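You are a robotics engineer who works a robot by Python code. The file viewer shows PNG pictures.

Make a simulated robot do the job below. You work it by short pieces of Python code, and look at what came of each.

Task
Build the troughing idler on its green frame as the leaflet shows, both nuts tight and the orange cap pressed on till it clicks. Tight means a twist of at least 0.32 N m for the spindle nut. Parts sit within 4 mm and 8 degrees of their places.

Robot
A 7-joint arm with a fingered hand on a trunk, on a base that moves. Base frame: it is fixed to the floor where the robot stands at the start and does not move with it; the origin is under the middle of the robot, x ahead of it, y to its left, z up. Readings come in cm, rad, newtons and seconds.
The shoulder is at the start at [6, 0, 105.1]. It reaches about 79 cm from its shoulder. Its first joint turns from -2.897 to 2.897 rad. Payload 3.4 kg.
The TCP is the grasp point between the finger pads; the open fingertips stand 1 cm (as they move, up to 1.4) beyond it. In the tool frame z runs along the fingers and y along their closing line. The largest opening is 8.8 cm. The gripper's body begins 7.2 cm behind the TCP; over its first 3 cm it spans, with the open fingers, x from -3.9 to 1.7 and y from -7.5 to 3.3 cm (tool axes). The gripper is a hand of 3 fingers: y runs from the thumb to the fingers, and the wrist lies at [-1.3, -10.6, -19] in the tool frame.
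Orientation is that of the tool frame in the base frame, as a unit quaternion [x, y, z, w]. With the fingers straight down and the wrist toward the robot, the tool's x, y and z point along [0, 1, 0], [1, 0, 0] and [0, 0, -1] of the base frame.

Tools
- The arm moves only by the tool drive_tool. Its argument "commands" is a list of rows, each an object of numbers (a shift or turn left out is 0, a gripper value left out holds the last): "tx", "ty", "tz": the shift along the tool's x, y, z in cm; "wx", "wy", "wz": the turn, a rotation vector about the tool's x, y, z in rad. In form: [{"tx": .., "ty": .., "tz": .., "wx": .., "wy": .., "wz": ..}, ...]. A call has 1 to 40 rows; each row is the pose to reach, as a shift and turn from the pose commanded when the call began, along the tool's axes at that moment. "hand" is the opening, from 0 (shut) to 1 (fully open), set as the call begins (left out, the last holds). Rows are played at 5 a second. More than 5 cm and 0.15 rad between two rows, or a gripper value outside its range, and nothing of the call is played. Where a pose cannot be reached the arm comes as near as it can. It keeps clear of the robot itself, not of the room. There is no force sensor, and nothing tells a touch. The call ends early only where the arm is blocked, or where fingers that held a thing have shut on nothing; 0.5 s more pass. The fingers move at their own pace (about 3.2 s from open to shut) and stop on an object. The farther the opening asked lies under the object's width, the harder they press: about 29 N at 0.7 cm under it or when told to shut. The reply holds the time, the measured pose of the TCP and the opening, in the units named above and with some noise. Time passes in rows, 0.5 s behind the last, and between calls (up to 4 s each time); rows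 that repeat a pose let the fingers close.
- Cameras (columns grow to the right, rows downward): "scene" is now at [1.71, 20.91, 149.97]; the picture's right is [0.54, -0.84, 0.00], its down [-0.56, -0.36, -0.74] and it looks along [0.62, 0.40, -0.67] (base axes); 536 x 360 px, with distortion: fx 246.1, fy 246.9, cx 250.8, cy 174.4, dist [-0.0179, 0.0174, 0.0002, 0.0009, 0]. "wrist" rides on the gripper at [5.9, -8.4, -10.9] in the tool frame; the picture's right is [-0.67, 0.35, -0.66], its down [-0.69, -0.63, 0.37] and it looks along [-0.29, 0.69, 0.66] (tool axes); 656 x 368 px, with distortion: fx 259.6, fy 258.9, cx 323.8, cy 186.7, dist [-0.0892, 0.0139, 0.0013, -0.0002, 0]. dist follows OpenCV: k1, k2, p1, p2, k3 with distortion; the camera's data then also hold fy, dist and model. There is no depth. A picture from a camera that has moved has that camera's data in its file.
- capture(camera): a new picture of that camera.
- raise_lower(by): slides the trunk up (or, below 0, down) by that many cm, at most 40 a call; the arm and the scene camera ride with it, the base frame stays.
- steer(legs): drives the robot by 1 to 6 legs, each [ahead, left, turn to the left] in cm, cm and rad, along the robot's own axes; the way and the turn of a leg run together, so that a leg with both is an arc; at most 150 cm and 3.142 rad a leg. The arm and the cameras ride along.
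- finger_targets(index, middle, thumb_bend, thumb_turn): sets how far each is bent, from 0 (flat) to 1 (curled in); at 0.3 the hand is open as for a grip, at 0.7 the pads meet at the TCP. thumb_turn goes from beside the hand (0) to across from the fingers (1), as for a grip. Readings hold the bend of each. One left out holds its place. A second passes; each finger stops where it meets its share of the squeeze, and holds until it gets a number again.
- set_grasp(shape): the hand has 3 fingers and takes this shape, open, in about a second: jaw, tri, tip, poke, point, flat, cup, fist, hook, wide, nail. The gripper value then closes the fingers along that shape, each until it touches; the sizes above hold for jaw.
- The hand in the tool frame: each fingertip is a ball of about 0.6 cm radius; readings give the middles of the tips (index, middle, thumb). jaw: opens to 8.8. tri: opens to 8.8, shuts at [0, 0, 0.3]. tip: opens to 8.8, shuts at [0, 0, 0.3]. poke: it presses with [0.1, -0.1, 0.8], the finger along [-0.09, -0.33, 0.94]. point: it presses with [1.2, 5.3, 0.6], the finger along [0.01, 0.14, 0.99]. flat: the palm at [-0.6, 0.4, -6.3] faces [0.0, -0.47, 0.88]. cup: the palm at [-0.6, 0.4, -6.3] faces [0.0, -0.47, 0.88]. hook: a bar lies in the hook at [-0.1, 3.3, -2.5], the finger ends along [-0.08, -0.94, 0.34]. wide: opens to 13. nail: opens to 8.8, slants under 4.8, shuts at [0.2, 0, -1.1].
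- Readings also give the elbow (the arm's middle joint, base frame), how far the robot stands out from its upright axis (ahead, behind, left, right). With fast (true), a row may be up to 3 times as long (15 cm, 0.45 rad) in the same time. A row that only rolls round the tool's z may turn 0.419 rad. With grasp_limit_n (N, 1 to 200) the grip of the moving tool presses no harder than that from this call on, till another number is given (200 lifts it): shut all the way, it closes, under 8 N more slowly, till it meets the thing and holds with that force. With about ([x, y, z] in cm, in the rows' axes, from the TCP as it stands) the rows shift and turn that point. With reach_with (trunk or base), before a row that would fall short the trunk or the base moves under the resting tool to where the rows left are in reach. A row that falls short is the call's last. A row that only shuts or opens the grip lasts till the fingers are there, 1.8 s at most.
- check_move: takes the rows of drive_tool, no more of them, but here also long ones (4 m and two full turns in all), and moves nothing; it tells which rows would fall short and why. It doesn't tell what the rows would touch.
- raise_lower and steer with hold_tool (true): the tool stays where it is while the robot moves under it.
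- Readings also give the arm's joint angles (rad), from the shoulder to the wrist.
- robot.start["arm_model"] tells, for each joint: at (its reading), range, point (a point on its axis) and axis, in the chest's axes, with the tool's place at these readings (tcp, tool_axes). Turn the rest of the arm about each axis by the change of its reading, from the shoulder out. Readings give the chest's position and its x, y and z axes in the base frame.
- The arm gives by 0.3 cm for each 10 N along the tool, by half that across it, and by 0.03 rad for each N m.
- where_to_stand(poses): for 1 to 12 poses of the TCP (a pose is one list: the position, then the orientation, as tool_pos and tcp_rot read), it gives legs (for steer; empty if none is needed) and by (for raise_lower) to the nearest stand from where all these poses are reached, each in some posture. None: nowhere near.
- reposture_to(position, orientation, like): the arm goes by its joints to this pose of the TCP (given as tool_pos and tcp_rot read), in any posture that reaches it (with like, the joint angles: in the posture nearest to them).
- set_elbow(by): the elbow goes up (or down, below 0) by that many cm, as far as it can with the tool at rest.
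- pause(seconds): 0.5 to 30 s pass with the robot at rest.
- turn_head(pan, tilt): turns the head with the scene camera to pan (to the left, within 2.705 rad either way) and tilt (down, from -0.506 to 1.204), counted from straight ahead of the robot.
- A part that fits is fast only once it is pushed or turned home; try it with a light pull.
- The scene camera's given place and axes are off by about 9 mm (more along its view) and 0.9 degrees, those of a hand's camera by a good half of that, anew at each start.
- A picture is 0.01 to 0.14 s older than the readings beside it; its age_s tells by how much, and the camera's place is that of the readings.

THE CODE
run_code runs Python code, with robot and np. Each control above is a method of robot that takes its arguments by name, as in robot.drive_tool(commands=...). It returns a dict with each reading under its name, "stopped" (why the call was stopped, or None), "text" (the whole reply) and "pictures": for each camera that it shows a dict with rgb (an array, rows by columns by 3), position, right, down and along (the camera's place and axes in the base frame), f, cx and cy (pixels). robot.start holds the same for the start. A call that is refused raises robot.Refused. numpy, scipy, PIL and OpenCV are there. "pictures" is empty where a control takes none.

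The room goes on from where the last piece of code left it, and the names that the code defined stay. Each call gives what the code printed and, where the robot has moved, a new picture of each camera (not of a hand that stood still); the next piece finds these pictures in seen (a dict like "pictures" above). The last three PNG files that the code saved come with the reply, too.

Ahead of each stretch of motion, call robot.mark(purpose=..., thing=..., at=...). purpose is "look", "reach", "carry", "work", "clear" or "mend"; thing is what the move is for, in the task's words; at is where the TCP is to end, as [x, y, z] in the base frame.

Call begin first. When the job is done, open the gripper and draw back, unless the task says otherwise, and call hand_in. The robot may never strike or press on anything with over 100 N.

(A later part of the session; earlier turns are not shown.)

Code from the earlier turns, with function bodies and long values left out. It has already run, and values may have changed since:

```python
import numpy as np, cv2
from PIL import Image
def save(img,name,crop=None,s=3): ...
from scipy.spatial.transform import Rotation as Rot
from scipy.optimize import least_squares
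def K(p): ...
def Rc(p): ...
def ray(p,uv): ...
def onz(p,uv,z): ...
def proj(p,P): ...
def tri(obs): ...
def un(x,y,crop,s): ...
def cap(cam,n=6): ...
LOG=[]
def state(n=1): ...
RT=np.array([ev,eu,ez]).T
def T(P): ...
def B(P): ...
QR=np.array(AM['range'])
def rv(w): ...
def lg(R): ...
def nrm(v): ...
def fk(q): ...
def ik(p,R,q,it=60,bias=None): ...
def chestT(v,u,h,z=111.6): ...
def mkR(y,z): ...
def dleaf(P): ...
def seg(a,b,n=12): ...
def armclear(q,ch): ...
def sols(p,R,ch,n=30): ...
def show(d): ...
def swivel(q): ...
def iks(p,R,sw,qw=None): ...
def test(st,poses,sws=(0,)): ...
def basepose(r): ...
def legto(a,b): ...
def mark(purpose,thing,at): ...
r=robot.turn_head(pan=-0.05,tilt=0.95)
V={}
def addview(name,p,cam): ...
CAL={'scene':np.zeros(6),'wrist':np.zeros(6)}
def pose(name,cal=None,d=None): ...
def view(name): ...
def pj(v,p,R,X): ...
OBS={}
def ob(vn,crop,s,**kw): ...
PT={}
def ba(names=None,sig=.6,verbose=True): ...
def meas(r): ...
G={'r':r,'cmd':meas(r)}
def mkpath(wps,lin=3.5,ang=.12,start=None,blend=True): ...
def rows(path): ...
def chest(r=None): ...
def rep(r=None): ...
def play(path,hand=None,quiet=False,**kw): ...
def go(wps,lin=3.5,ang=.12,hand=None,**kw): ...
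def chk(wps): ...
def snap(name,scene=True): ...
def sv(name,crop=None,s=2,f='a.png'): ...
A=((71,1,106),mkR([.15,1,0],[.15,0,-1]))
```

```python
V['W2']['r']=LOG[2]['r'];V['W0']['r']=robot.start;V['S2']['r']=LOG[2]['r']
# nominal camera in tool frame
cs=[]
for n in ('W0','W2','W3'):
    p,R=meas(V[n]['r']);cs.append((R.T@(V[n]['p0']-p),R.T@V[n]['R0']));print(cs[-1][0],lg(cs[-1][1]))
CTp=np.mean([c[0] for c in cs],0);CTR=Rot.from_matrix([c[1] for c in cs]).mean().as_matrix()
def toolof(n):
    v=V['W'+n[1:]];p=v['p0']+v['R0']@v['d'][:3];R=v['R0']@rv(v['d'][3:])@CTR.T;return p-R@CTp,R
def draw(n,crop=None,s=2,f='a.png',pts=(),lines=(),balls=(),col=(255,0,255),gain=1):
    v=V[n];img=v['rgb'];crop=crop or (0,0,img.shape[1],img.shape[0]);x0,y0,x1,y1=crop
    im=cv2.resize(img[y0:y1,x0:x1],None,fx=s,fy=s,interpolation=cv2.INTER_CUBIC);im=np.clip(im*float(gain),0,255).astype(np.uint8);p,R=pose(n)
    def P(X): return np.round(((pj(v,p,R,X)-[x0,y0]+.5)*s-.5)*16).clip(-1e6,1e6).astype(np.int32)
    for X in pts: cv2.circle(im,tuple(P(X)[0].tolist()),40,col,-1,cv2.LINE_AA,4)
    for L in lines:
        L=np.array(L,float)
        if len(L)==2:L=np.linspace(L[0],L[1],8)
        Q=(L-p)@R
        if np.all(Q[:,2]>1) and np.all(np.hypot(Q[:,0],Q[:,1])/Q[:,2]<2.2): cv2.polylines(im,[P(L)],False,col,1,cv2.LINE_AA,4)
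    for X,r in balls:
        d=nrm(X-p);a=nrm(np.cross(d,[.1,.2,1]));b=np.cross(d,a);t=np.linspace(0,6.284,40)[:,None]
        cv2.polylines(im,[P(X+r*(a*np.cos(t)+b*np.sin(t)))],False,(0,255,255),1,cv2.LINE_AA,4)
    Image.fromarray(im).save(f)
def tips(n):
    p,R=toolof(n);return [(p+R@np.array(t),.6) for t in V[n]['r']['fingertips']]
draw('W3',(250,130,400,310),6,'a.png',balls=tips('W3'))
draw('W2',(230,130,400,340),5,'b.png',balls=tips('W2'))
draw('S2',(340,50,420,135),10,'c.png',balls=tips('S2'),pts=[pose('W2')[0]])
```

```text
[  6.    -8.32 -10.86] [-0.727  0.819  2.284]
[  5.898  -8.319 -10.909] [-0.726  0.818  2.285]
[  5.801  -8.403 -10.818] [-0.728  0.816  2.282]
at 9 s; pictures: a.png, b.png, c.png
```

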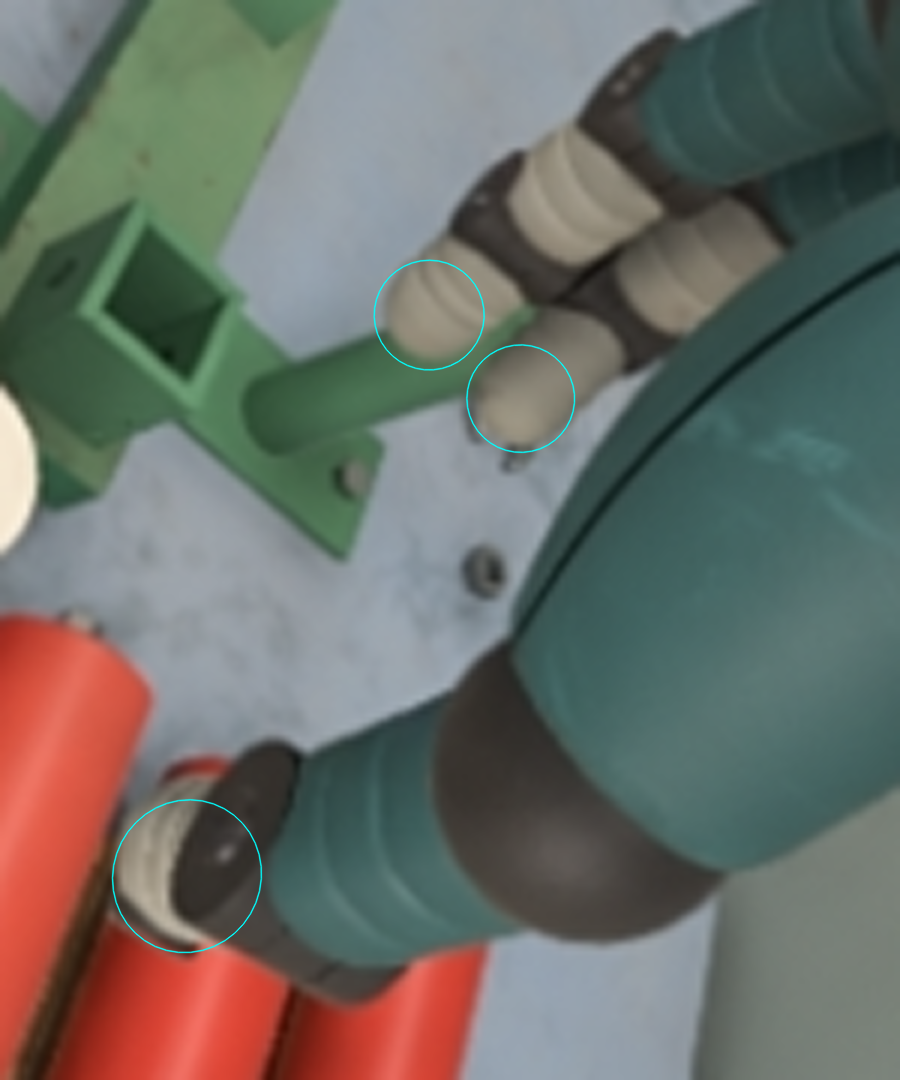

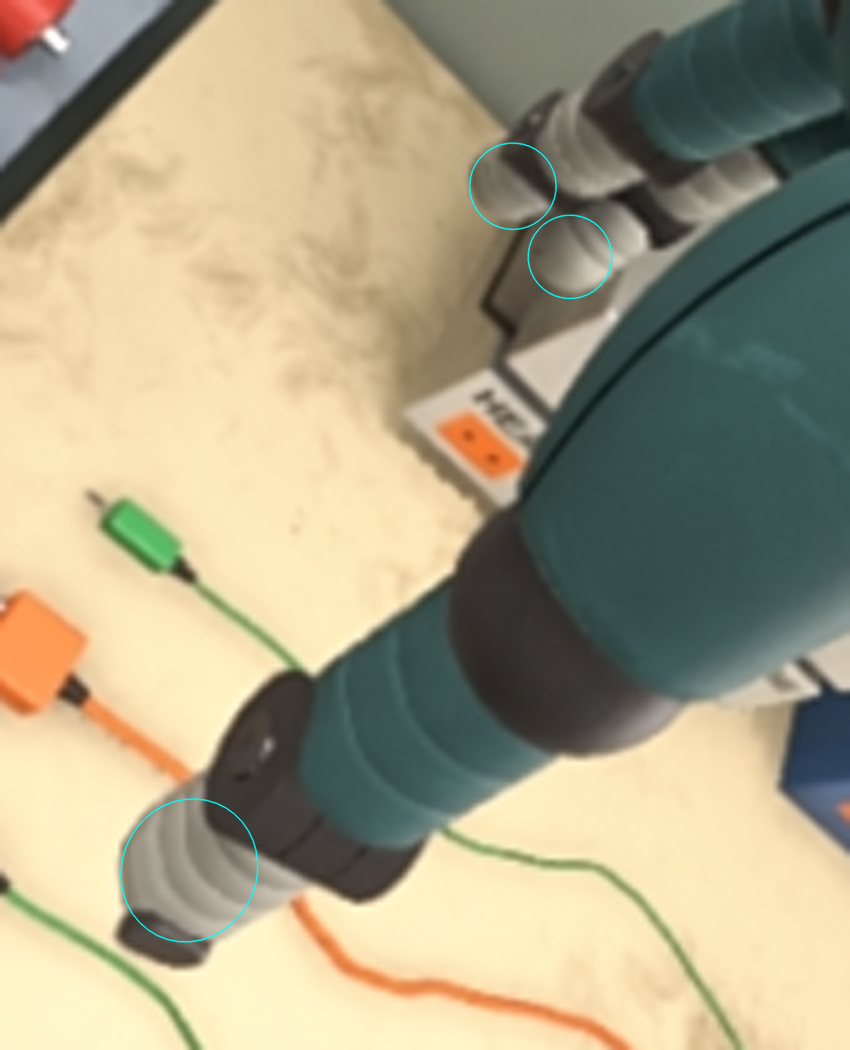

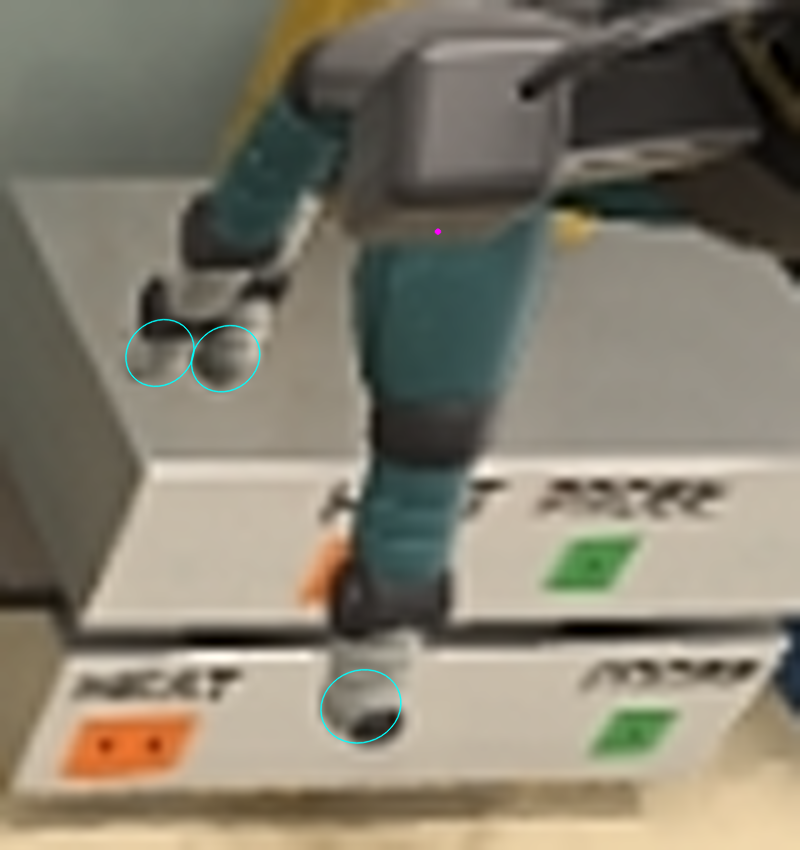

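```python
p,R=toolof('W3')
for n,a,b in [('idx pip',un(810,735,(220,25),6),un(626,390,(120,40),5)),('thumb mcp',un(825,630,(0,0),2.4),un(785,440,(120,40),5))]:
    X,e=tri([(view('W3'),a),(view('S3'),b)]);print(n,R.T@(X-p),e)
TIPOBS=[(np.array([0.54,3.27,0.37]),un(438,306,(250,130),6)),(np.array([-0.88,3.28,0.28]),un(520,394,(250,130),6)),(np.array([0.47,4.91,0.15]),un(514,183,(230,130),5)),(np.array([-0.94,5.02,0.37]),un(571,253,(230,130),5)),(np.array([0.04,-4.96,0.11]),un(188,872,(230,130),5))]
Rp=mkR([0,1,0],[.5,0,-.866]);Pp=np.array([67.7,1.78,81.55])-.3*Rp[:,2]
go([(Pp-5*Rp[:,2]+[0,-.5,0],Rp)],hand=.53)
snap('4');draw('W4',(100,0,500,368),3.2,balls=tips('W4'),pts=[PT[k] for k in PT if k[:2] in('y1','sk','w2','bo','n1')]);sv('S4',(200,120,360,260),7,'b.png')
```

```text
idx pip [ 0.267  4.461 -3.31 ] [array([16.5,  2.8]), array([0.3, 3.9])]
thumb mcp [ 0.972 -3.914 -4.099] [array([-19.8,  -7.1]), array([ 0.3, -2.8])]
t 11.3 stop None p [65.06  1.28 86.06] err [ 0.01  0.   -0.08] [ 0.003  0.    -0.002] open 4.55 q [ 0.97  0.98  0.96  2.2   0.91  0.05 -3.03] chest [ 19.7  -8.2 111.8]
at 11 s; pictures: scene, wrist, a.png, b.png
```

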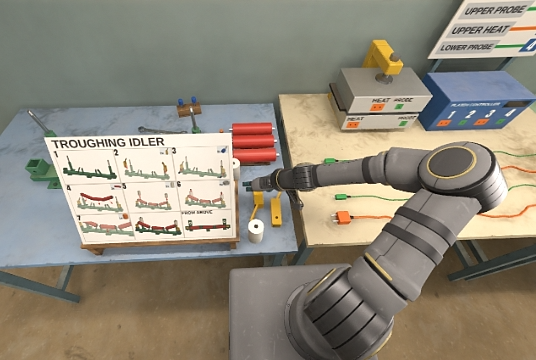

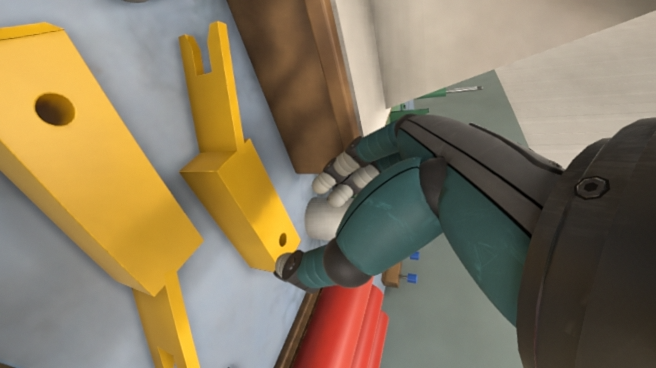

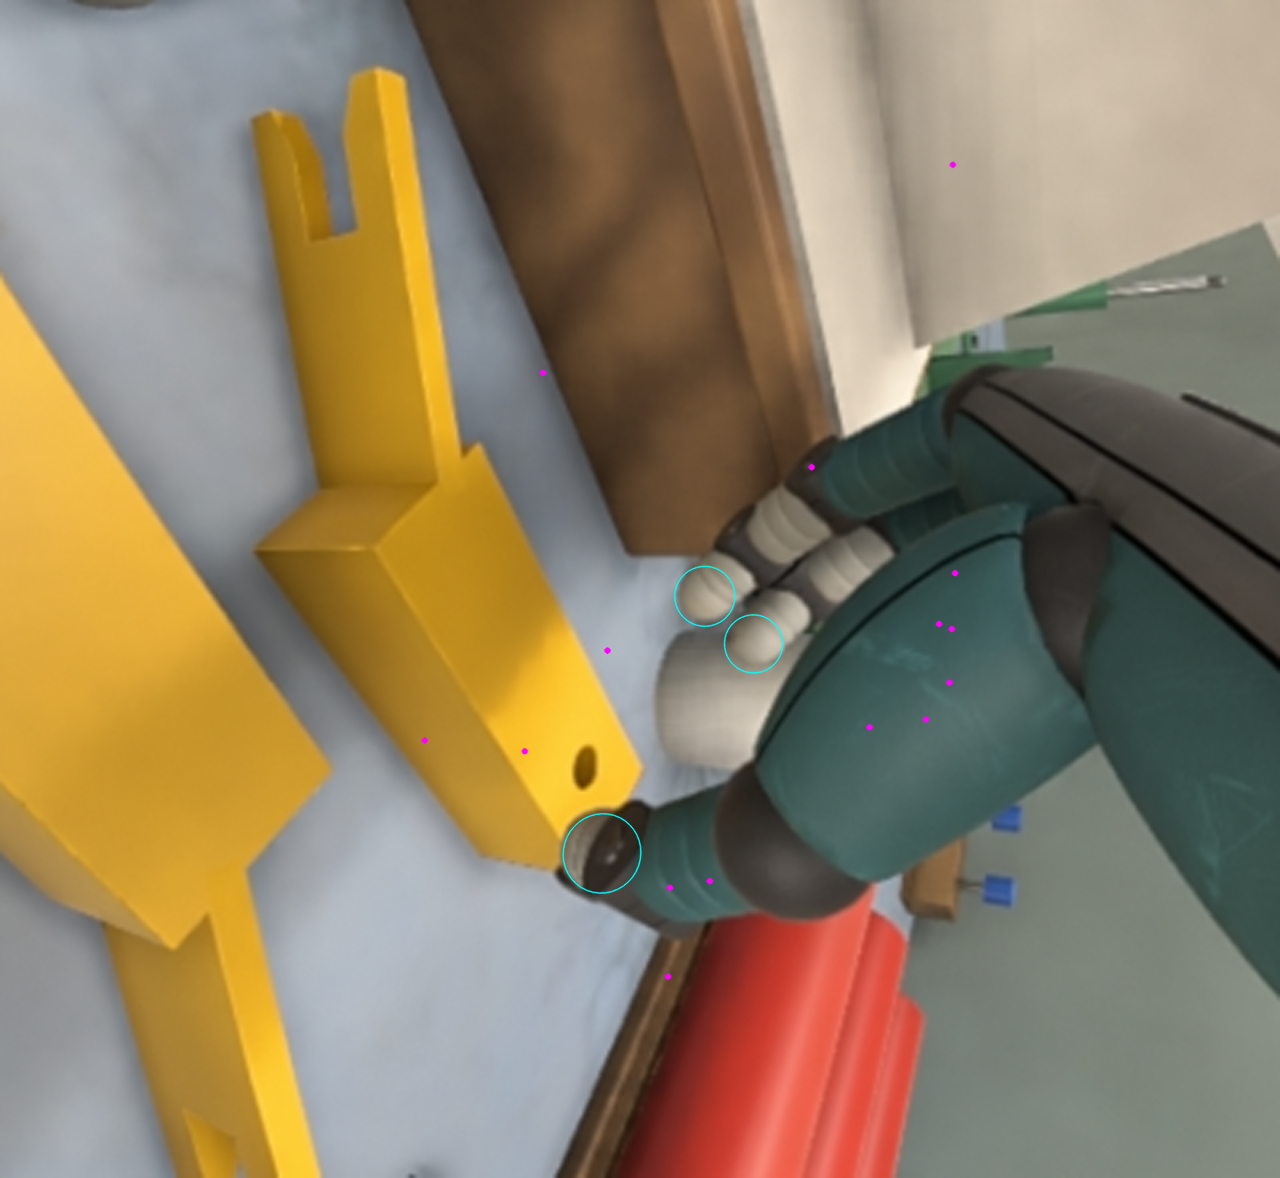

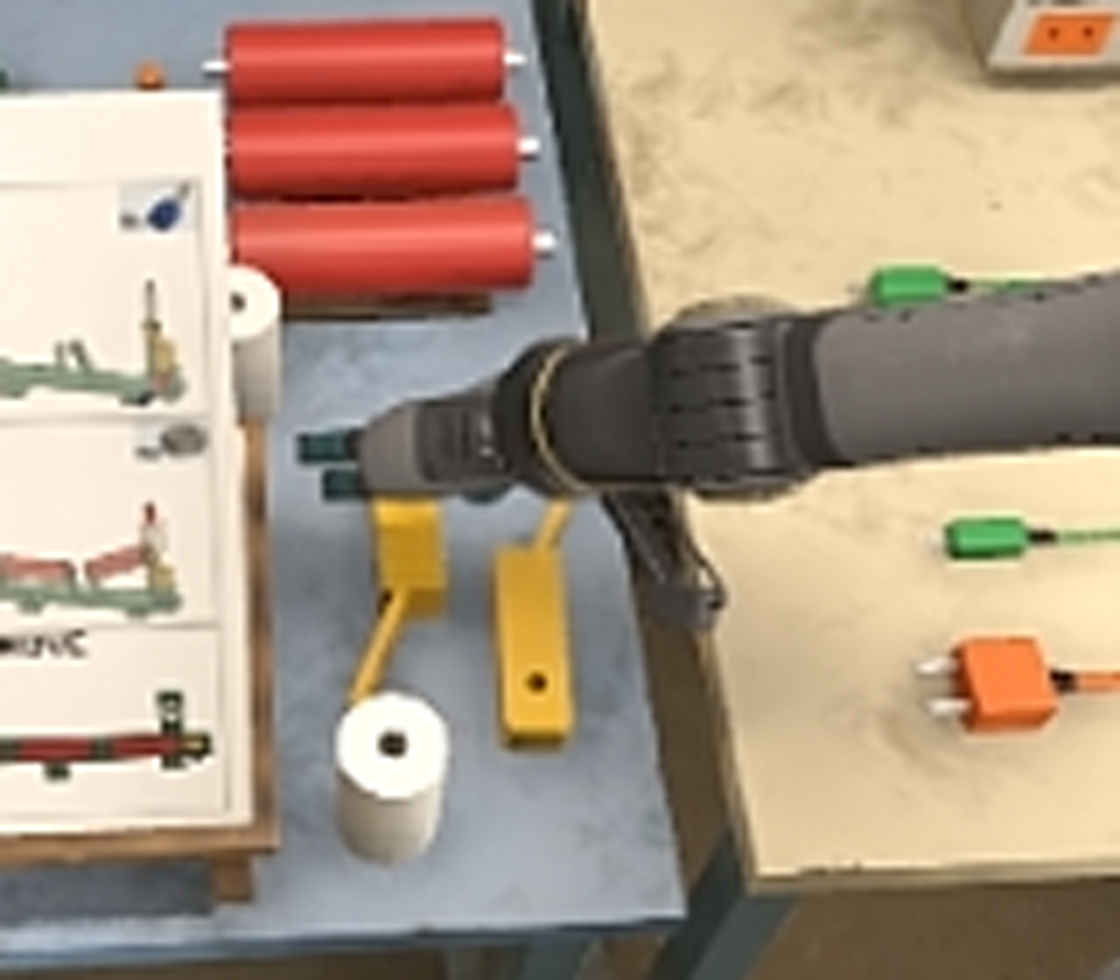

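```python
print(G['r']['text']);print(toolof('W4'),meas(G['r']));print(pose('W4'))
print(T(seen['wrist']['position']))
x,R,P,A_=fk(np.array(G['r']['joint angles']));c,Rch=chest();print(Rch@x+c,Rch@R)
draw('S4',(200,120,360,260),7,'b.png',balls=tips('S4'),pts=[pose('W4')[0]]+[PT[k] for k in PT if k[:2] in('y1','y2','w1')])
w=view('W4')
for n,q in [('y1b',(376,548)),('y1h',(585,766)),('y1a',(479,442)),('y2b',(332,770))]: print(n,onz(w,un(*q,(100,0),3.2),83),PT[n])
```

```text
clock: 11.3
tool_pos: [61.07, 22.48, 86.06]
tcp_rot: [-0.159, 0.953, 0.044, 0.255]
opening: 4.55
shape: jaw
bend: [0.49, 0.49, 0.5, 1.0]
fingertips: [[0.54, 2.8, 0.24], [-0.96, 2.9, 0.31], [-0.03, -2.9, 0.18]]
joint angles: [0.974, 0.976, 0.962, 2.203, 0.909, 0.051, -3.03]
elbow: [46.69, -10.92, 124.5]
joints allow a turn about the tool's z of: [0.698, -4.712]
trunk travel left (down, up): [-58.9, 0.1]
robot x, y, heading: [21.21, -1.26, 0.335]
stands out: [47.3, 25.9, 26.6, 27.3]
chest position: [21.29, -1.3, 111.82]
chest axes: [[0.9451, 0.3268, 0.0003], [-0.3268, 0.9451, -0.0003], [-0.0003, 0.0002, 1.0]]
head pan, tilt: [-0.052, 0.951]
(array([65.117,  1.095, 86.075]), array([[-0.867,  0.002,  0.498],
       [ 0.003,  1.   ,  0.001],
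       [-0.498,  0.002, -0.867]])) (array([65.063,  1.283, 86.06 ]), array([[-0.866,  0.002,  0.5  ],
       [ 0.003,  1.   ,  0.002],
       [-0.5  ,  0.003, -0.866]]))
(array([55.14 , -7.458, 92.898]), array([[ 0.256,  0.768,  0.588],
       [ 0.341, -0.64 ,  0.688],
       [ 0.904,  0.025, -0.426]]))
[54.579 -7.249 92.54 ]
[65.186  1.241 86.183] [[-0.867  0.     0.498]
 [ 0.002  1.     0.003]
 [-0.498  0.004 -0.867]]
y1b [60.466 -0.256 83.   ] [65.793  0.335 82.828]
y1h [67.433  1.352 83.   ] [72.741  1.793 83.09 ]
y1a [60.377  2.708 83.   ] [65.75   3.18  83.289]
y2b [62.461 -2.904 83.   ] [62.686 -2.95  83.008]
at 11 s; pictures: b.png
```

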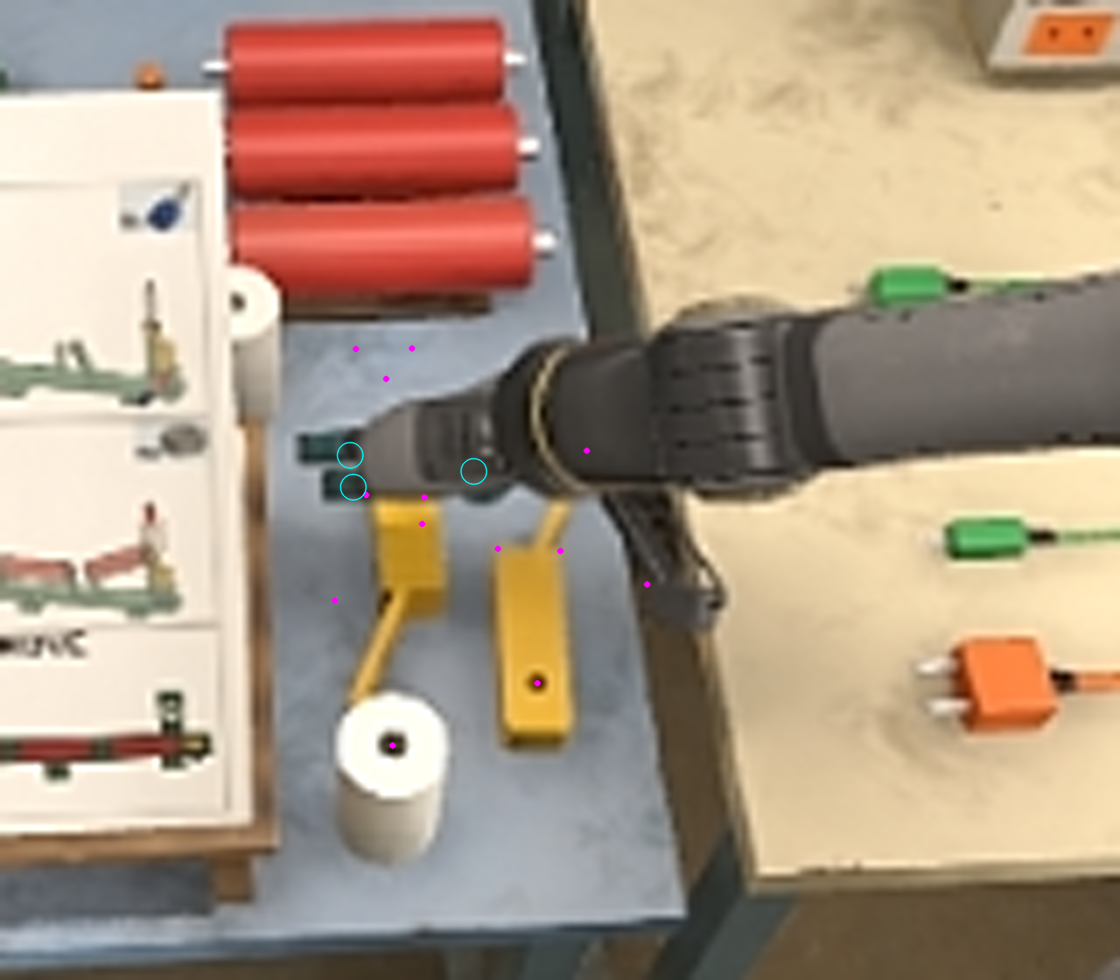

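```python
def simpath(path,q,ch,verbose=True):
    c,Rch=ch;out=[]
    for p,R in path:
        q,e=ik(Rch.T@(p-c),Rch.T@R,q);out.append(q)
    return np.array(out)
pa=mkpath([G['cmd']],1,.04,start=V['W3']['cmd']);qs=simpath(pa,np.array(V['W3']['r']['joint angles']),chest());print(qs[::3],qs[-1])
pa=mkpath([((68,-5,118),mkR([.6,.8,0],[.08,0,-1])),A],1,.04,start=meas(V['W2']['r']));print(simpath(pa,np.array(V['W2']['r']['joint angles']),chest())[-1])
d=np.abs(V['S4']['rgb'].astype(float)-V['S2']['rgb']).clip(0,60)*4;save(d.astype(np.uint8),'a.png',(0,80,400,280),3.5)
sv('W4',(0,0,330,368),3.5,'b.png')
```

```text
[[-0.142  0.371 -0.213  1.667  0.859  1.068 -1.947]
 [-0.132  0.357 -0.192  1.789  0.922  0.965 -2.096]
 [-0.113  0.358 -0.164  1.896  1.008  0.871 -2.266]
 [-0.085  0.374 -0.13   1.989  1.122  0.789 -2.462]
 [-0.051  0.408 -0.09   2.069  1.265  0.723 -2.688]
 [-0.012  0.458 -0.047  2.134  1.436  0.679 -2.944]
 [-0.009  0.526 -0.043  2.183  1.632  0.676 -3.002]
 [-1.094  1.286 -1.165  2.21   2.271  1.533 -3.002]] [-1.094  1.286 -1.165  2.21   2.271  1.533 -3.002]
[-0.158  0.377 -0.233  1.643  0.857  1.091 -1.925]
at 11 s; pictures: a.png, b.png
```

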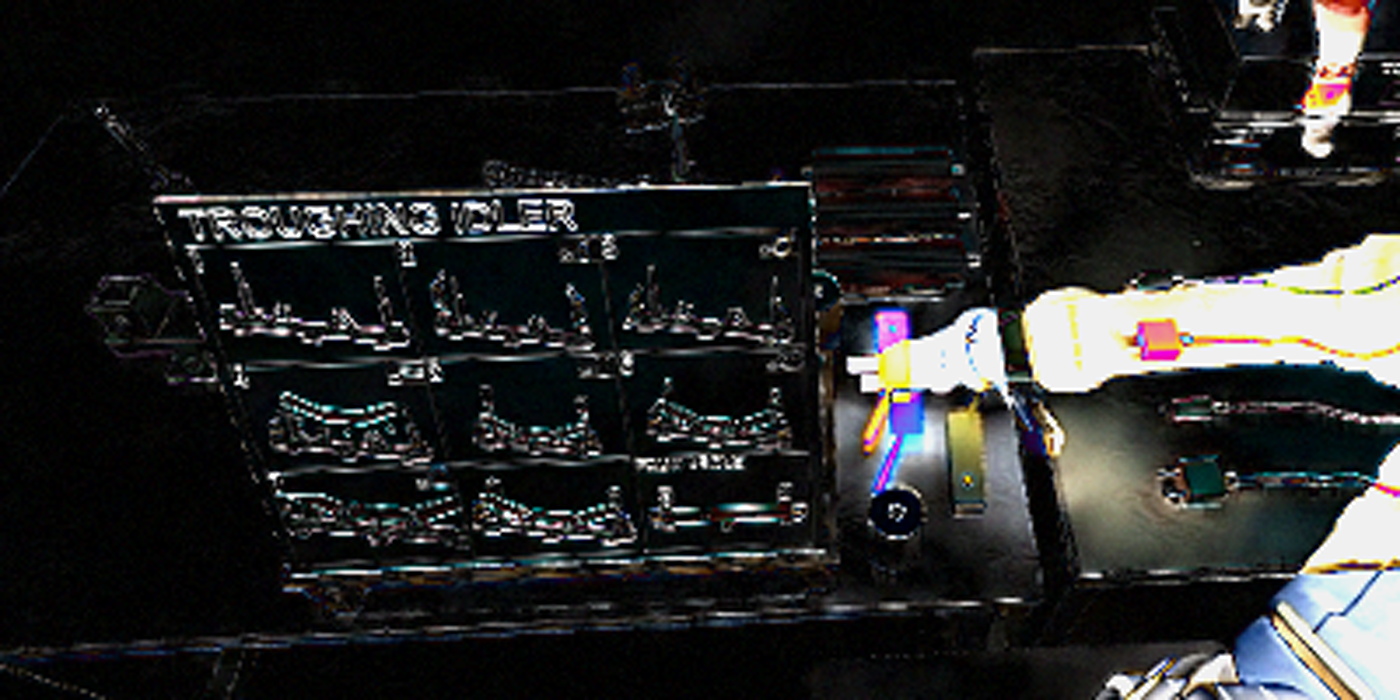

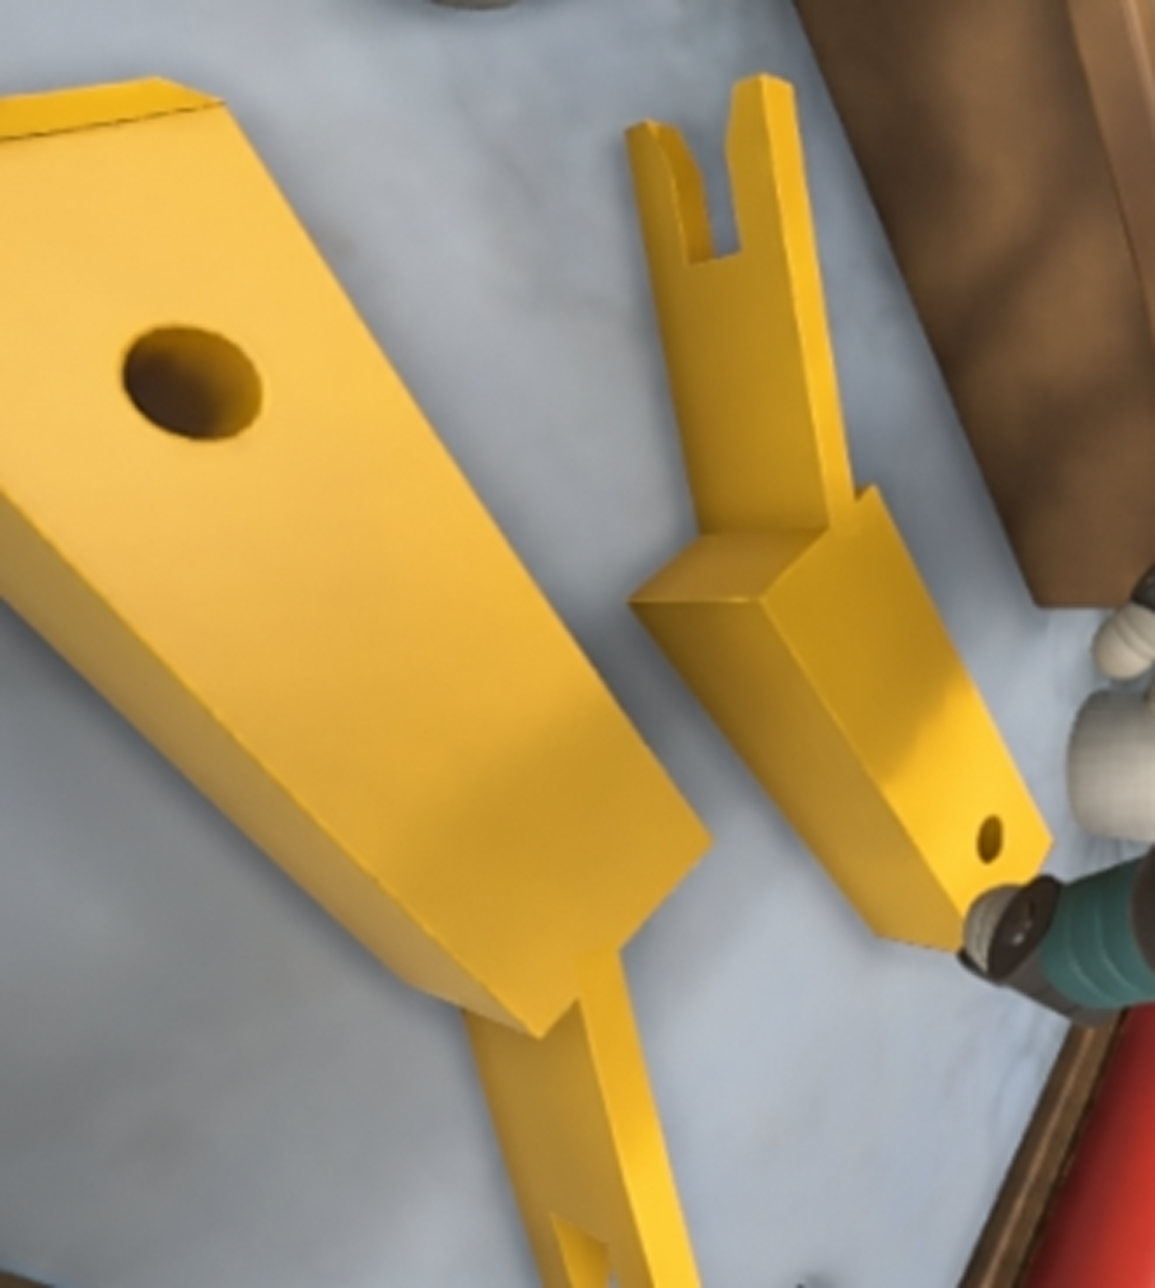

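```python
def ik(p,R,q,it=60):
    q=np.array(q,float);lo=QR[:,0]-.03;hi=QR[:,1]+.03
    for k in range(it):
        x,Rx,P,A=fk(q)
        e=np.r_[(p-x)/30,lg(R@Rx.T)]
        if np.linalg.norm(e)<1e-4: break
        J=np.vstack([np.cross(A,x-P).T/30,A.T])
        for rep_ in range(3):
            dq=J.T@np.linalg.solve(J@J.T+1e-5*np.eye(6),e)
            b=((q<=lo+1e-6)&(dq<0))|((q>=hi-1e-6)&(dq>0))
            if not b.any():break
            J[:,b]=0
        m=np.abs(dq).max()
        if m>.15:dq*=.15/m
        q=np.clip(q+dq,lo,hi)
    return q,np.linalg.norm(e)
CTp=np.array([5.89,-8.39,-10.87])
def ba(names=None,sig=.35,verbose=True):
    names=[k for k in (names or OBS) if len(OBS[k])>1]
    vs=sorted({v for k in names for v in OBS[k]})
    X0=np.array([tri([(view(v),uv) for v,uv in OBS[k].items()])[0] for k in names])
    idx={v:[i for i,k in enumerate(names) if v in OBS[k]] for v in vs};uv={v:np.array([OBS[names[i]][v] for i in idx[v]]) for v in vs}
    TX=np.array([t[0] for t in TIPOBS]);TU=np.array([t[1] for t in TIPOBS])
    def f(x,full=False):
        cal={'scene':x[:6],'wrist':x[6:12]};D=x[12:12+6*len(vs)].reshape(-1,6);X=x[12+6*len(vs):].reshape(-1,3)
        res=[pj(V[v],*pose(v,cal[V[v]['cam']],D[j]),X[idx[v]])-uv[v] for j,v in enumerate(vs)]
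        tp=pj(V['W0'],CTp+CTR@x[6:9],CTR@rv(x[9:12]),TX)-TU
        if full: return res+[tp]
        return np.concatenate([r.ravel()/sig for r in res]+[tp.ravel()/1.0,x[:6]/[.5,.5,.8,.01,.01,.01],x[6:12]/[.3,.3,.45,.006,.006,.006],(D/[.07,.07,.07,.0015,.0015,.0015]).ravel()])
    s=least_squares(f,np.r_[CAL['scene'],CAL['wrist'],np.concatenate([V[v]['d'] for v in vs]),X0.ravel()],loss='soft_l1',f_scale=2,x_scale='jac',max_nfev=25)
    x=s.x;CAL['scene']=x[:6];CAL['wrist']=x[6:12]
    for j,v in enumerate(vs): V[v]['d']=x[12+6*j:18+6*j]
    for k,X in zip(names,x[12+6*len(vs):].reshape(-1,3)): PT[k]=X
    sd=np.sqrt(np.diag(np.linalg.inv(s.jac.T@s.jac)))
    print('scene',CAL['scene'],'wrist',CAL['wrist'],'sd',sd[6:12])
    R_=f(x,True);print({v:round(float(np.sqrt((r**2).mean())),2) for v,r in zip(vs+['tips'],R_)})
    print('bad',[(v,names[idx[v][i]],np.round(r[i],1).tolist()) for v,r in zip(vs,R_) for i in range(len(r)) if np.abs(r[i]).max()>1.2])
    if verbose:
        for k in (names if verbose is True else [k for k in names if any(v in OBS[k] for v in verbose)]): print(k,np.round(PT[k],2),end='; ')
        print()
ob('W4',(0,0),3.5,y2h=(193,382),y2b=(713,841),y2a=(540,1040))
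ob('W4',(100,0),3.2,p1=(1007,818),p2=(999,891),spL=(1225,281),gusR=(915,348),stF=(628,555))
ob('W3',(0,0),2.4,gusR=(526,301));ob('W3',(0,160),6,stF=(1046,206));ob('W2',(30,50),8,gusR=(72,497),stF=(486,880))
ba(verbose=['W4'])
w=view('W4');print(V['W4']['d'])
for n,q,z in [('y1b',(762,600),83),('y1bb',(628,602),80),('y1h',(989,839),83),('y1a',(875,484),83),('y1c',(1053,840),83),('y1dd',(878,936),80),('tip',(764,72),83),('tip2',(793,84),83),('tipb',(625,130),80),('root',(828,528),83),('root2',(856,500),83),('y2foot',(226,101),83),('y2ch',(158,77),82.8),('y2b',(713,841),83),('y2a',(540,1040),83),('y2h',(193,382),83),('h1',(121,370),83),('h2',(265,393),83)]: print(n,np.round(onz(w,un(*q,(0,0),3.5),z),2))
```

```text
scene [-0.119  0.289  0.653  0.001  0.015 -0.014] wrist [ 0.42   0.681  0.251 -0.007 -0.001  0.004] sd [0.042 0.054 0.079 0.003 0.002 0.002]
{'S0': 0.26, 'S2': 0.24, 'W0': 0.19, 'W2': 0.2, 'W3': 0.14, 'W4': 0.09, 'tips': 0.52}
bad []
y2h [55.63 -3.98 82.95]; p1 [109.    31.54  86.51]; p2 [110.44  26.26  86.52]; spL [ 85.13  71.84 102.42]; y2b [62.71 -2.8  82.88]; y2a [62.57 -5.8  82.92]; gusR [65.92 17.41 87.24]; stF [67.92  9.27 80.03]; 
[ 0.023  0.086  0.036  0.001 -0.    -0.   ]
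y1b [60.66 -0.24 83.  ]
y1bb [60.7 -0.2 80. ]
y1h [67.49  1.31 83.  ]
y1a [60.57  2.7  83.  ]
y1c [69.39  2.88 83.  ]
y1dd [69.6  -0.02 80.  ]
tip [54.83  4.12 83.  ]
tip2 [55.07  4.6  83.  ]
tipb [54.84  4.1  80.  ]
root [60.56  1.41 83.  ]
root2 [60.54  2.18 83.  ]
y2foot [53.82 -2.39 83.  ]
y2ch [53.52 -2.65 82.8 ]
y2b [62.62 -2.85 83.  ]
y2a [62.52 -5.8  83.  ]
y2h [55.63 -3.99 83.  ]
h1 [55.35 -4.35 83.  ]
h2 [55.93 -3.6  83.  ]
at 11 s; pictures: none, as the robot has not moved
```

```python
def dseg2(P,a,b):
    a=np.array(a,float);b=np.array(b,float);t=np.clip((P-a)@(b-a)/((b-a)@(b-a)),0,1);return np.linalg.norm(P-a-t[:,None]*(b-a),axis=1)
def dbox(P,lo,hi): return np.linalg.norm(np.maximum(0,np.maximum(np.array(lo)-P,P-np.array(hi))),axis=1)
def dcyl(P,c,r,z0,z1): return np.hypot(np.maximum(0,np.linalg.norm(P[:,:2]-c,axis=1)-r),np.maximum(0,np.maximum(z0-P[:,2],P[:,2]-z1)))
def dgus(P,u):
    c=np.float32([[49,87],[66,87],[61.5,110]]).reshape(-1,1,2)
    d=np.array([max(0,-cv2.pointPolygonTest(c,(float(a),float(b)),True)) for a,b in P[:,[0,2]]]);return np.hypot(d,P[:,1]-u)
OBST={'board':lambda P:np.hypot(np.maximum(0,dseg2(P[:,[0,2]],(48,87.4),(62.9,113.5))-.3),np.maximum(0,np.maximum(8.8-P[:,1],P[:,1]-51.1))),
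 'riser':lambda P:dbox(P,(46.8,7.9,80),(68,52,87.2)),'gusR':lambda P:dgus(P,17.5),'gusL':lambda P:dgus(P,42.4),
 'table':lambda P:dbox(P,(45.5,-130,76),(116,108,80)),
 'w1':lambda P:dcyl(P,(50.65,3),2.45,80,88.1),'w2':lambda P:dcyl(P,(73.9,9.3),2.45,80,88.1),
 'reds':lambda P:dbox(P,(78.3,-7.7,80),(97.5,11,86.4)),
 'spR':lambda P:np.minimum(dcyl(P,(85.6,22.1),1.4,80,94),dcyl(P,(85.6,22.1),.5,80,103)),'spL':lambda P:np.minimum(dcyl(P,(85.3,72),1.4,80,94),dcyl(P,(85.3,72),.5,80,103)),
 'beam':lambda P:dbox(P,(74.2,14.3,80),(80.3,80,83))}
HAND=[((0,2,.3),.7),((-.2,3.8,-3.3),1.4),((-.2,3,-5.5),1.5),((-.5,1.8,-7.8),2.),((-1,-1,-9),2.6),((-1,-3.5,-10),2.9),((0,-4.2,-4.2),1.3),((0,-4.5,-7),1.8),((0,-2,.3),.7),((-1.3,-6.4,-13.4),4.1),((-1.3,-8.5,-16.2),4.2),((-1.3,-10.6,-19),4.6),((5.9,-9.3,-11.6),2.2)]
HP=np.array([h[0] for h in HAND],float);HR=np.array([h[1] for h in HAND]);HN=['ftip','pip','prox','knuck','palm','palm2','thumb','thumb2','ttip','flange','fl2','wrist','cam']
def clear(q,ch):
    x,R,P,A=fk(q);c,Rch=ch;P=P@Rch.T+c;x=Rch@x+c;R=Rch@R
    pts=np.vstack([x+HP@R.T,seg(P[3],P[5],14),seg(P[1],P[3],8)]);rad=np.r_[HR,np.linspace(5,4,14),np.full(8,5.)];nm=HN+['fore']*14+['upper']*8
    out={}
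    for k,f in OBST.items():
        d=f(pts)-rad;i=d.argmin();out[k]=(d[i],nm[i])
    return out
def sim(wps,q=None,ch=None,start=None,thr=3.):
    q=np.array(G['r']['joint angles']) if q is None else q;ch=ch or chest();st=start or G['cmd']
    for i,w in enumerate(wps):
        pa=mkpath([w],1.5,.06,start=st);worst={};emax=0;dmax=0;q6=9
        for p,R in pa:
            qn,e=ik(ch[1].T@(p-ch[0]),ch[1].T@R,q);emax=max(e,emax);dmax=max(dmax,np.abs(qn-q).max());q=qn;q6=min(q6,abs(q[5]))
            for k,(d,n) in clear(q,ch).items():
                if d<thr and d<worst.get(k,(99,))[0]: worst[k]=(round(float(d),1),n)
        st=(np.array(w[0],float),w[1])
        print(i,np.round(w[0],1),np.round(q,2),'sw %.2f'%swivel(q),'dq %.2f'%dmax,'FAIL %.3f'%emax if emax>2e-3 else '',worst)
    return q
def yaw(a): return rv([0,0,a])
def Rdir(d,pitch):  # hand points to azimuth d, pitch below horizontal, camera up
    return yaw(d)@mkR([0,-1,0],[np.cos(pitch),0,-np.sin(pitch)])
Rp=yaw(.018)@mkR([0,1,0],[.5,0,-.866]);Cp=np.array([62.5,1.27,81.5]);Pp=Cp-.3*Rp[:,2]
# bracket frame: origin foot centre, columns b,a,n
RB=yaw(.018)@np.array([[0,1,0],[-1,0,0],[0,0,1]],float).T;PB=np.array([69.7,1.39,81.48])
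def inhand(P,R,Pt,Rt): return Rt.T@(P-Pt),Rt.T@R
def toolfor(P,R,h): Rt=R@h[1].T;return np.array(P,float)-Rt@h[0],Rt
H=inhand(PB,RB,Pp,Rp)
def Rup(d): return yaw(d)@np.array([[1,0,0],[0,0,1],[0,-1,0]],float).T   # upright, plate leans to azimuth d
for d2,Ps in ((np.radians(55),(69,0,80)),(np.radians(45),(70,0,80))):
    Ps=np.array(Ps,float);st=toolfor(Ps,Rup(d2),H);Cg=Ps+[0,0,7.2]
    Rg=Rdir(d2,.55);Ri=Rdir(np.pi/2,.55)
    sim([(Pp,Rp),(Pp+[1,-.5,6],Rp),(st[0]+[0,0,4],st[1]),st,(Cg,Rg),(Cg+[1,0,11],Rg),((77.3,17.1,97),Ri),((77.3,17.1,90.2),Ri)])
```

```text
0 [62.4  1.3 81.8] [ 1.07  1.21  0.95  2.25  0.67 -0.09 -3.03] sw 0.99 dq 0.06  {'riser': (1.4, 'pip'), 'table': (0.8, 'ftip')}
1 [63.4  0.8 87.8] [ 1.06  0.9   1.01  2.29  0.8   0.07 -2.92] sw 0.76 dq 0.06  {'riser': (1.5, 'pip'), 'table': (1.5, 'ftip')}
2 [69.2 -0.2 91.4] [ 0.35  1.29  0.29  0.97  0.72  1.54 -1.03] sw 0.28 dq 0.09  {}
3 [69.2 -0.2 87.4] [ 0.33  1.42  0.28  0.86  0.71  1.54 -1.06] sw 0.29 dq 0.04  {'reds': (2.8, 'palm')}
4 [69.   0.  87.2] [ 0.71  1.01  0.62  2.32  2.87  1.01 -2.5 ] sw 0.62 dq 0.14  {'reds': (2.9, 'palm')}
5 [70.   0.  98.2] [-0.5   0.39 -0.48  2.45  2.82  0.85 -1.62] sw -0.18 dq 0.48 FAIL 0.075 {}
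6 [77.3 17.1 97. ] [-0.44  0.77 -0.28  1.74  2.17  0.8  -1.21] sw -0.20 dq 0.07  {'board': (1.9, 'cam')}
7 [77.3 17.1 90.2] [-0.42  0.97 -0.26  1.66  2.3   0.87 -1.34] sw -0.22 dq 0.04  {}
0 [62.4  1.3 81.8] [ 1.07  1.21  0.95  2.25  0.67 -0.09 -3.03] sw 0.99 dq 0.06  {'riser': (1.4, 'pip'), 'table': (0.8, 'ftip')}
1 [63.4  0.8 87.8] [ 1.06  0.9   1.01  2.29  0.8   0.07 -2.92] sw 0.76 dq 0.06  {'riser': (1.5, 'pip'), 'table': (1.5, 'ftip')}
2 [70.2 -0.2 91.4] [ 0.42  1.21  0.31  1.15  0.8   1.37 -1.05] sw 0.30 dq 0.09  {}
3 [70.2 -0.2 87.4] [ 0.4   1.33  0.3   1.05  0.79  1.37 -1.08] sw 0.30 dq 0.04  {'reds': (2.7, 'pip')}
4 [70.   0.  87.2] [ 1.06  1.49  0.89  2.3   2.89  1.11 -3.03] sw 1.26 dq 0.37 FAIL 0.063 {'reds': (2.7, 'pip')}
5 [71.   0.  98.2] [ 1.25  1.34  1.07  2.44  2.89  1.   -3.03] sw 1.23 dq 0.02 FAIL 0.221 {}
6 [77.3 17.1 97. ] [ 0.6   1.15  1.05  1.74  2.51  0.13 -2.44] sw 0.93 dq 0.60 FAIL 0.218 {'board': (1.5, 'cam')}
7 [77.3 17.1 90.2] [ 0.56  1.35  0.99  1.66  2.41  0.19 -2.5 ] sw 1.02 dq 0.04  {}
at 11 s; pictures: none, as the robot has not moved
```

```python
for d2,Ps,pit in ((np.radians(58),(69,0,80),.78),(np.radians(68),(66.5,0.5,80),.78),(np.radians(60),(68.5,0.5,80),.9)):
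    print(d2,Ps,pit)
    Ps=np.array(Ps,float);st=toolfor(Ps,Rup(d2),H);Cg=Ps+[0,0,7.2]
    Rg=Rdir(d2,pit);Ri=Rdir(np.pi/2,pit)
    sim([(Pp,Rp),(Pp+[1,-.5,6],Rp),(st[0]+[0,0,4],st[1]),st,(Cg,Rg),((75,1,98),Rdir(1.3,pit)),((77.3,17.1,97),Ri),((77.3,17.1,90.2),Ri)])
```

```text
1.0122909661567112 (69, 0, 80) 0.78
0 [62.4  1.3 81.8] [ 1.07  1.21  0.95  2.25  0.67 -0.09 -3.03] sw 0.99 dq 0.06  {'riser': (1.4, 'pip'), 'table': (0.8, 'ftip')}
1 [63.4  0.8 87.8] [ 1.06  0.9   1.01  2.29  0.8   0.07 -2.92] sw 0.76 dq 0.06  {'riser': (1.5, 'pip'), 'table': (1.5, 'ftip')}
2 [69.2 -0.1 91.4] [ 0.32  1.33  0.28  0.88  0.7   1.6  -1.02] sw 0.28 dq 0.10  {}
3 [69.2 -0.1 87.4] [ 0.3   1.47  0.27  0.75  0.69  1.61 -1.04] sw 0.28 dq 0.05  {'reds': (2.7, 'palm')}
4 [69.   0.  87.2] [-1.    1.01 -0.87  2.33  2.89  0.97 -1.26] sw -0.78 dq 0.86 FAIL 0.030 {'reds': (2.8, 'palm')}
5 [75  1 98] [-0.88  0.79 -1.06  2.07  2.2   0.96 -1.03] sw -0.67 dq 0.08  {}
6 [77.3 17.1 97. ] [-0.96  0.92 -0.9   1.73  2.15  0.86 -0.89] sw -0.68 dq 0.04  {'board': (0.8, 'fore')}
7 [77.3 17.1 90.2] [-0.9   1.09 -0.81  1.68  2.34  0.89 -1.03] sw -0.72 dq 0.04  {'board': (-0.2, 'fore')}
1.1868238913561442 (66.5, 0.5, 80) 0.78
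0 [62.4  1.3 81.8] [ 1.07  1.21  0.95  2.25  0.67 -0.09 -3.03] sw 0.99 dq 0.06  {'riser': (1.4, 'pip'), 'table': (0.8, 'ftip')}
1 [63.4  0.8 87.8] [ 1.06  0.9   1.01  2.29  0.8   0.07 -2.92] sw 0.76 dq 0.06  {'riser': (1.5, 'pip'), 'table': (1.5, 'ftip')}
2 [66.8  0.4 91.4] [ 0.27  1.34  0.27  0.87  0.63  1.7  -1.08] sw 0.27 dq 0.10  {}
3 [66.8  0.4 87.4] [ 0.25  1.48  0.26  0.74  0.62  1.7  -1.1 ] sw 0.27 dq 0.05  {}
4 [66.5  0.5 87.2] [ 0.55  0.75  0.48  2.37  2.79  0.76 -2.44] sw 0.36 dq 0.17  {}
5 [75  1 98] [ 0.79  0.62  0.83  2.07  2.43  0.23 -2.09] sw 0.44 dq 0.06  {}
6 [77.3 17.1 97. ] [ 0.35  0.85  0.78  1.73  2.45  0.09 -2.17] sw 0.56 dq 0.05  {'board': (2.8, 'cam')}
7 [77.3 17.1 90.2] [ 0.24  0.99  0.63  1.68  2.47  0.23 -2.22] sw 0.53 dq 0.04  {}
1.0471975511965976 (68.5, 0.5, 80) 0.9
0 [62.4  1.3 81.8] [ 1.07  1.21  0.95  2.25  0.67 -0.09 -3.03] sw 0.99 dq 0.06  {'riser': (1.4, 'pip'), 'table': (0.8, 'ftip')}
1 [63.4  0.8 87.8] [ 1.06  0.9   1.01  2.29  0.8   0.07 -2.92] sw 0.76 dq 0.06  {'riser': (1.5, 'pip'), 'table': (1.5, 'ftip')}
2 [68.7  0.4 91.4] [ 0.3   1.33  0.28  0.88  0.69  1.62 -1.03] sw 0.28 dq 0.10  {}
3 [68.7  0.4 87.4] [ 0.28  1.47  0.27  0.76  0.68  1.62 -1.05] sw 0.28 dq 0.05  {'reds': (2.8, 'palm')}
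4 [68.5  0.5 87.2] [-0.76  0.76 -0.62  2.33  2.89  0.76 -1.65] sw -0.44 dq 0.56  {'reds': (3.0, 'palm')}
5 [75  1 98] [-0.51  0.48 -0.57  2.06  2.03  0.55 -1.23] sw -0.25 dq 0.11  {}
6 [77.3 17.1 97. ] [-0.62  0.69 -0.4   1.71  1.86  0.48 -1.02] sw -0.25 dq 0.04  {'board': (0.7, 'fore')}
7 [77.3 17.1 90.2] [-0.61  0.87 -0.39  1.67  2.15  0.54 -1.27] sw -0.30 dq 0.06  {'board': (0.5, 'fore')}
at 11 s; pictures: none, as the robot has not moved
```

```python
def grip(h,n=1,**kw): return play([G['cmd']]*n,hand=h,**kw)
mark('reach','first yellow bracket',Pp)
go([(Pp+[0,0,2.2],Rp),(Pp,Rp)],lin=1.5)
grip(0,2)
print(G['r']['fingertips'],G['r']['bend'])
snap('5',False);draw('W5',(120,20,450,368),3.4,balls=tips('W5'))
```

```text
t 12.9 stop None p [62.42  1.49 81.48] err [ 0.07  0.22 -0.28] [ 0.005  0.001 -0.002] open 4.66 q [ 1.04  1.2   0.94  2.24  0.5  -0.08 -2.84] chest [ 19.7  -8.2 111.6]
t 14.7 stop None p [62.45  1.48 81.51] err [ 0.1   0.21 -0.25] [ 0.005  0.001 -0.004] open 2.12 q [ 1.04  1.2   0.94  2.24  0.5  -0.08 -2.84] chest [ 19.7  -8.2 111.6]
[[0.69, 1.62, 0.33], [-1.06, 1.64, 0.3], [-0.08, -1.92, 0.17]] [0.61, 0.6, 0.57, 1.0]
at 15 s; pictures: scene, wrist, a.png
```

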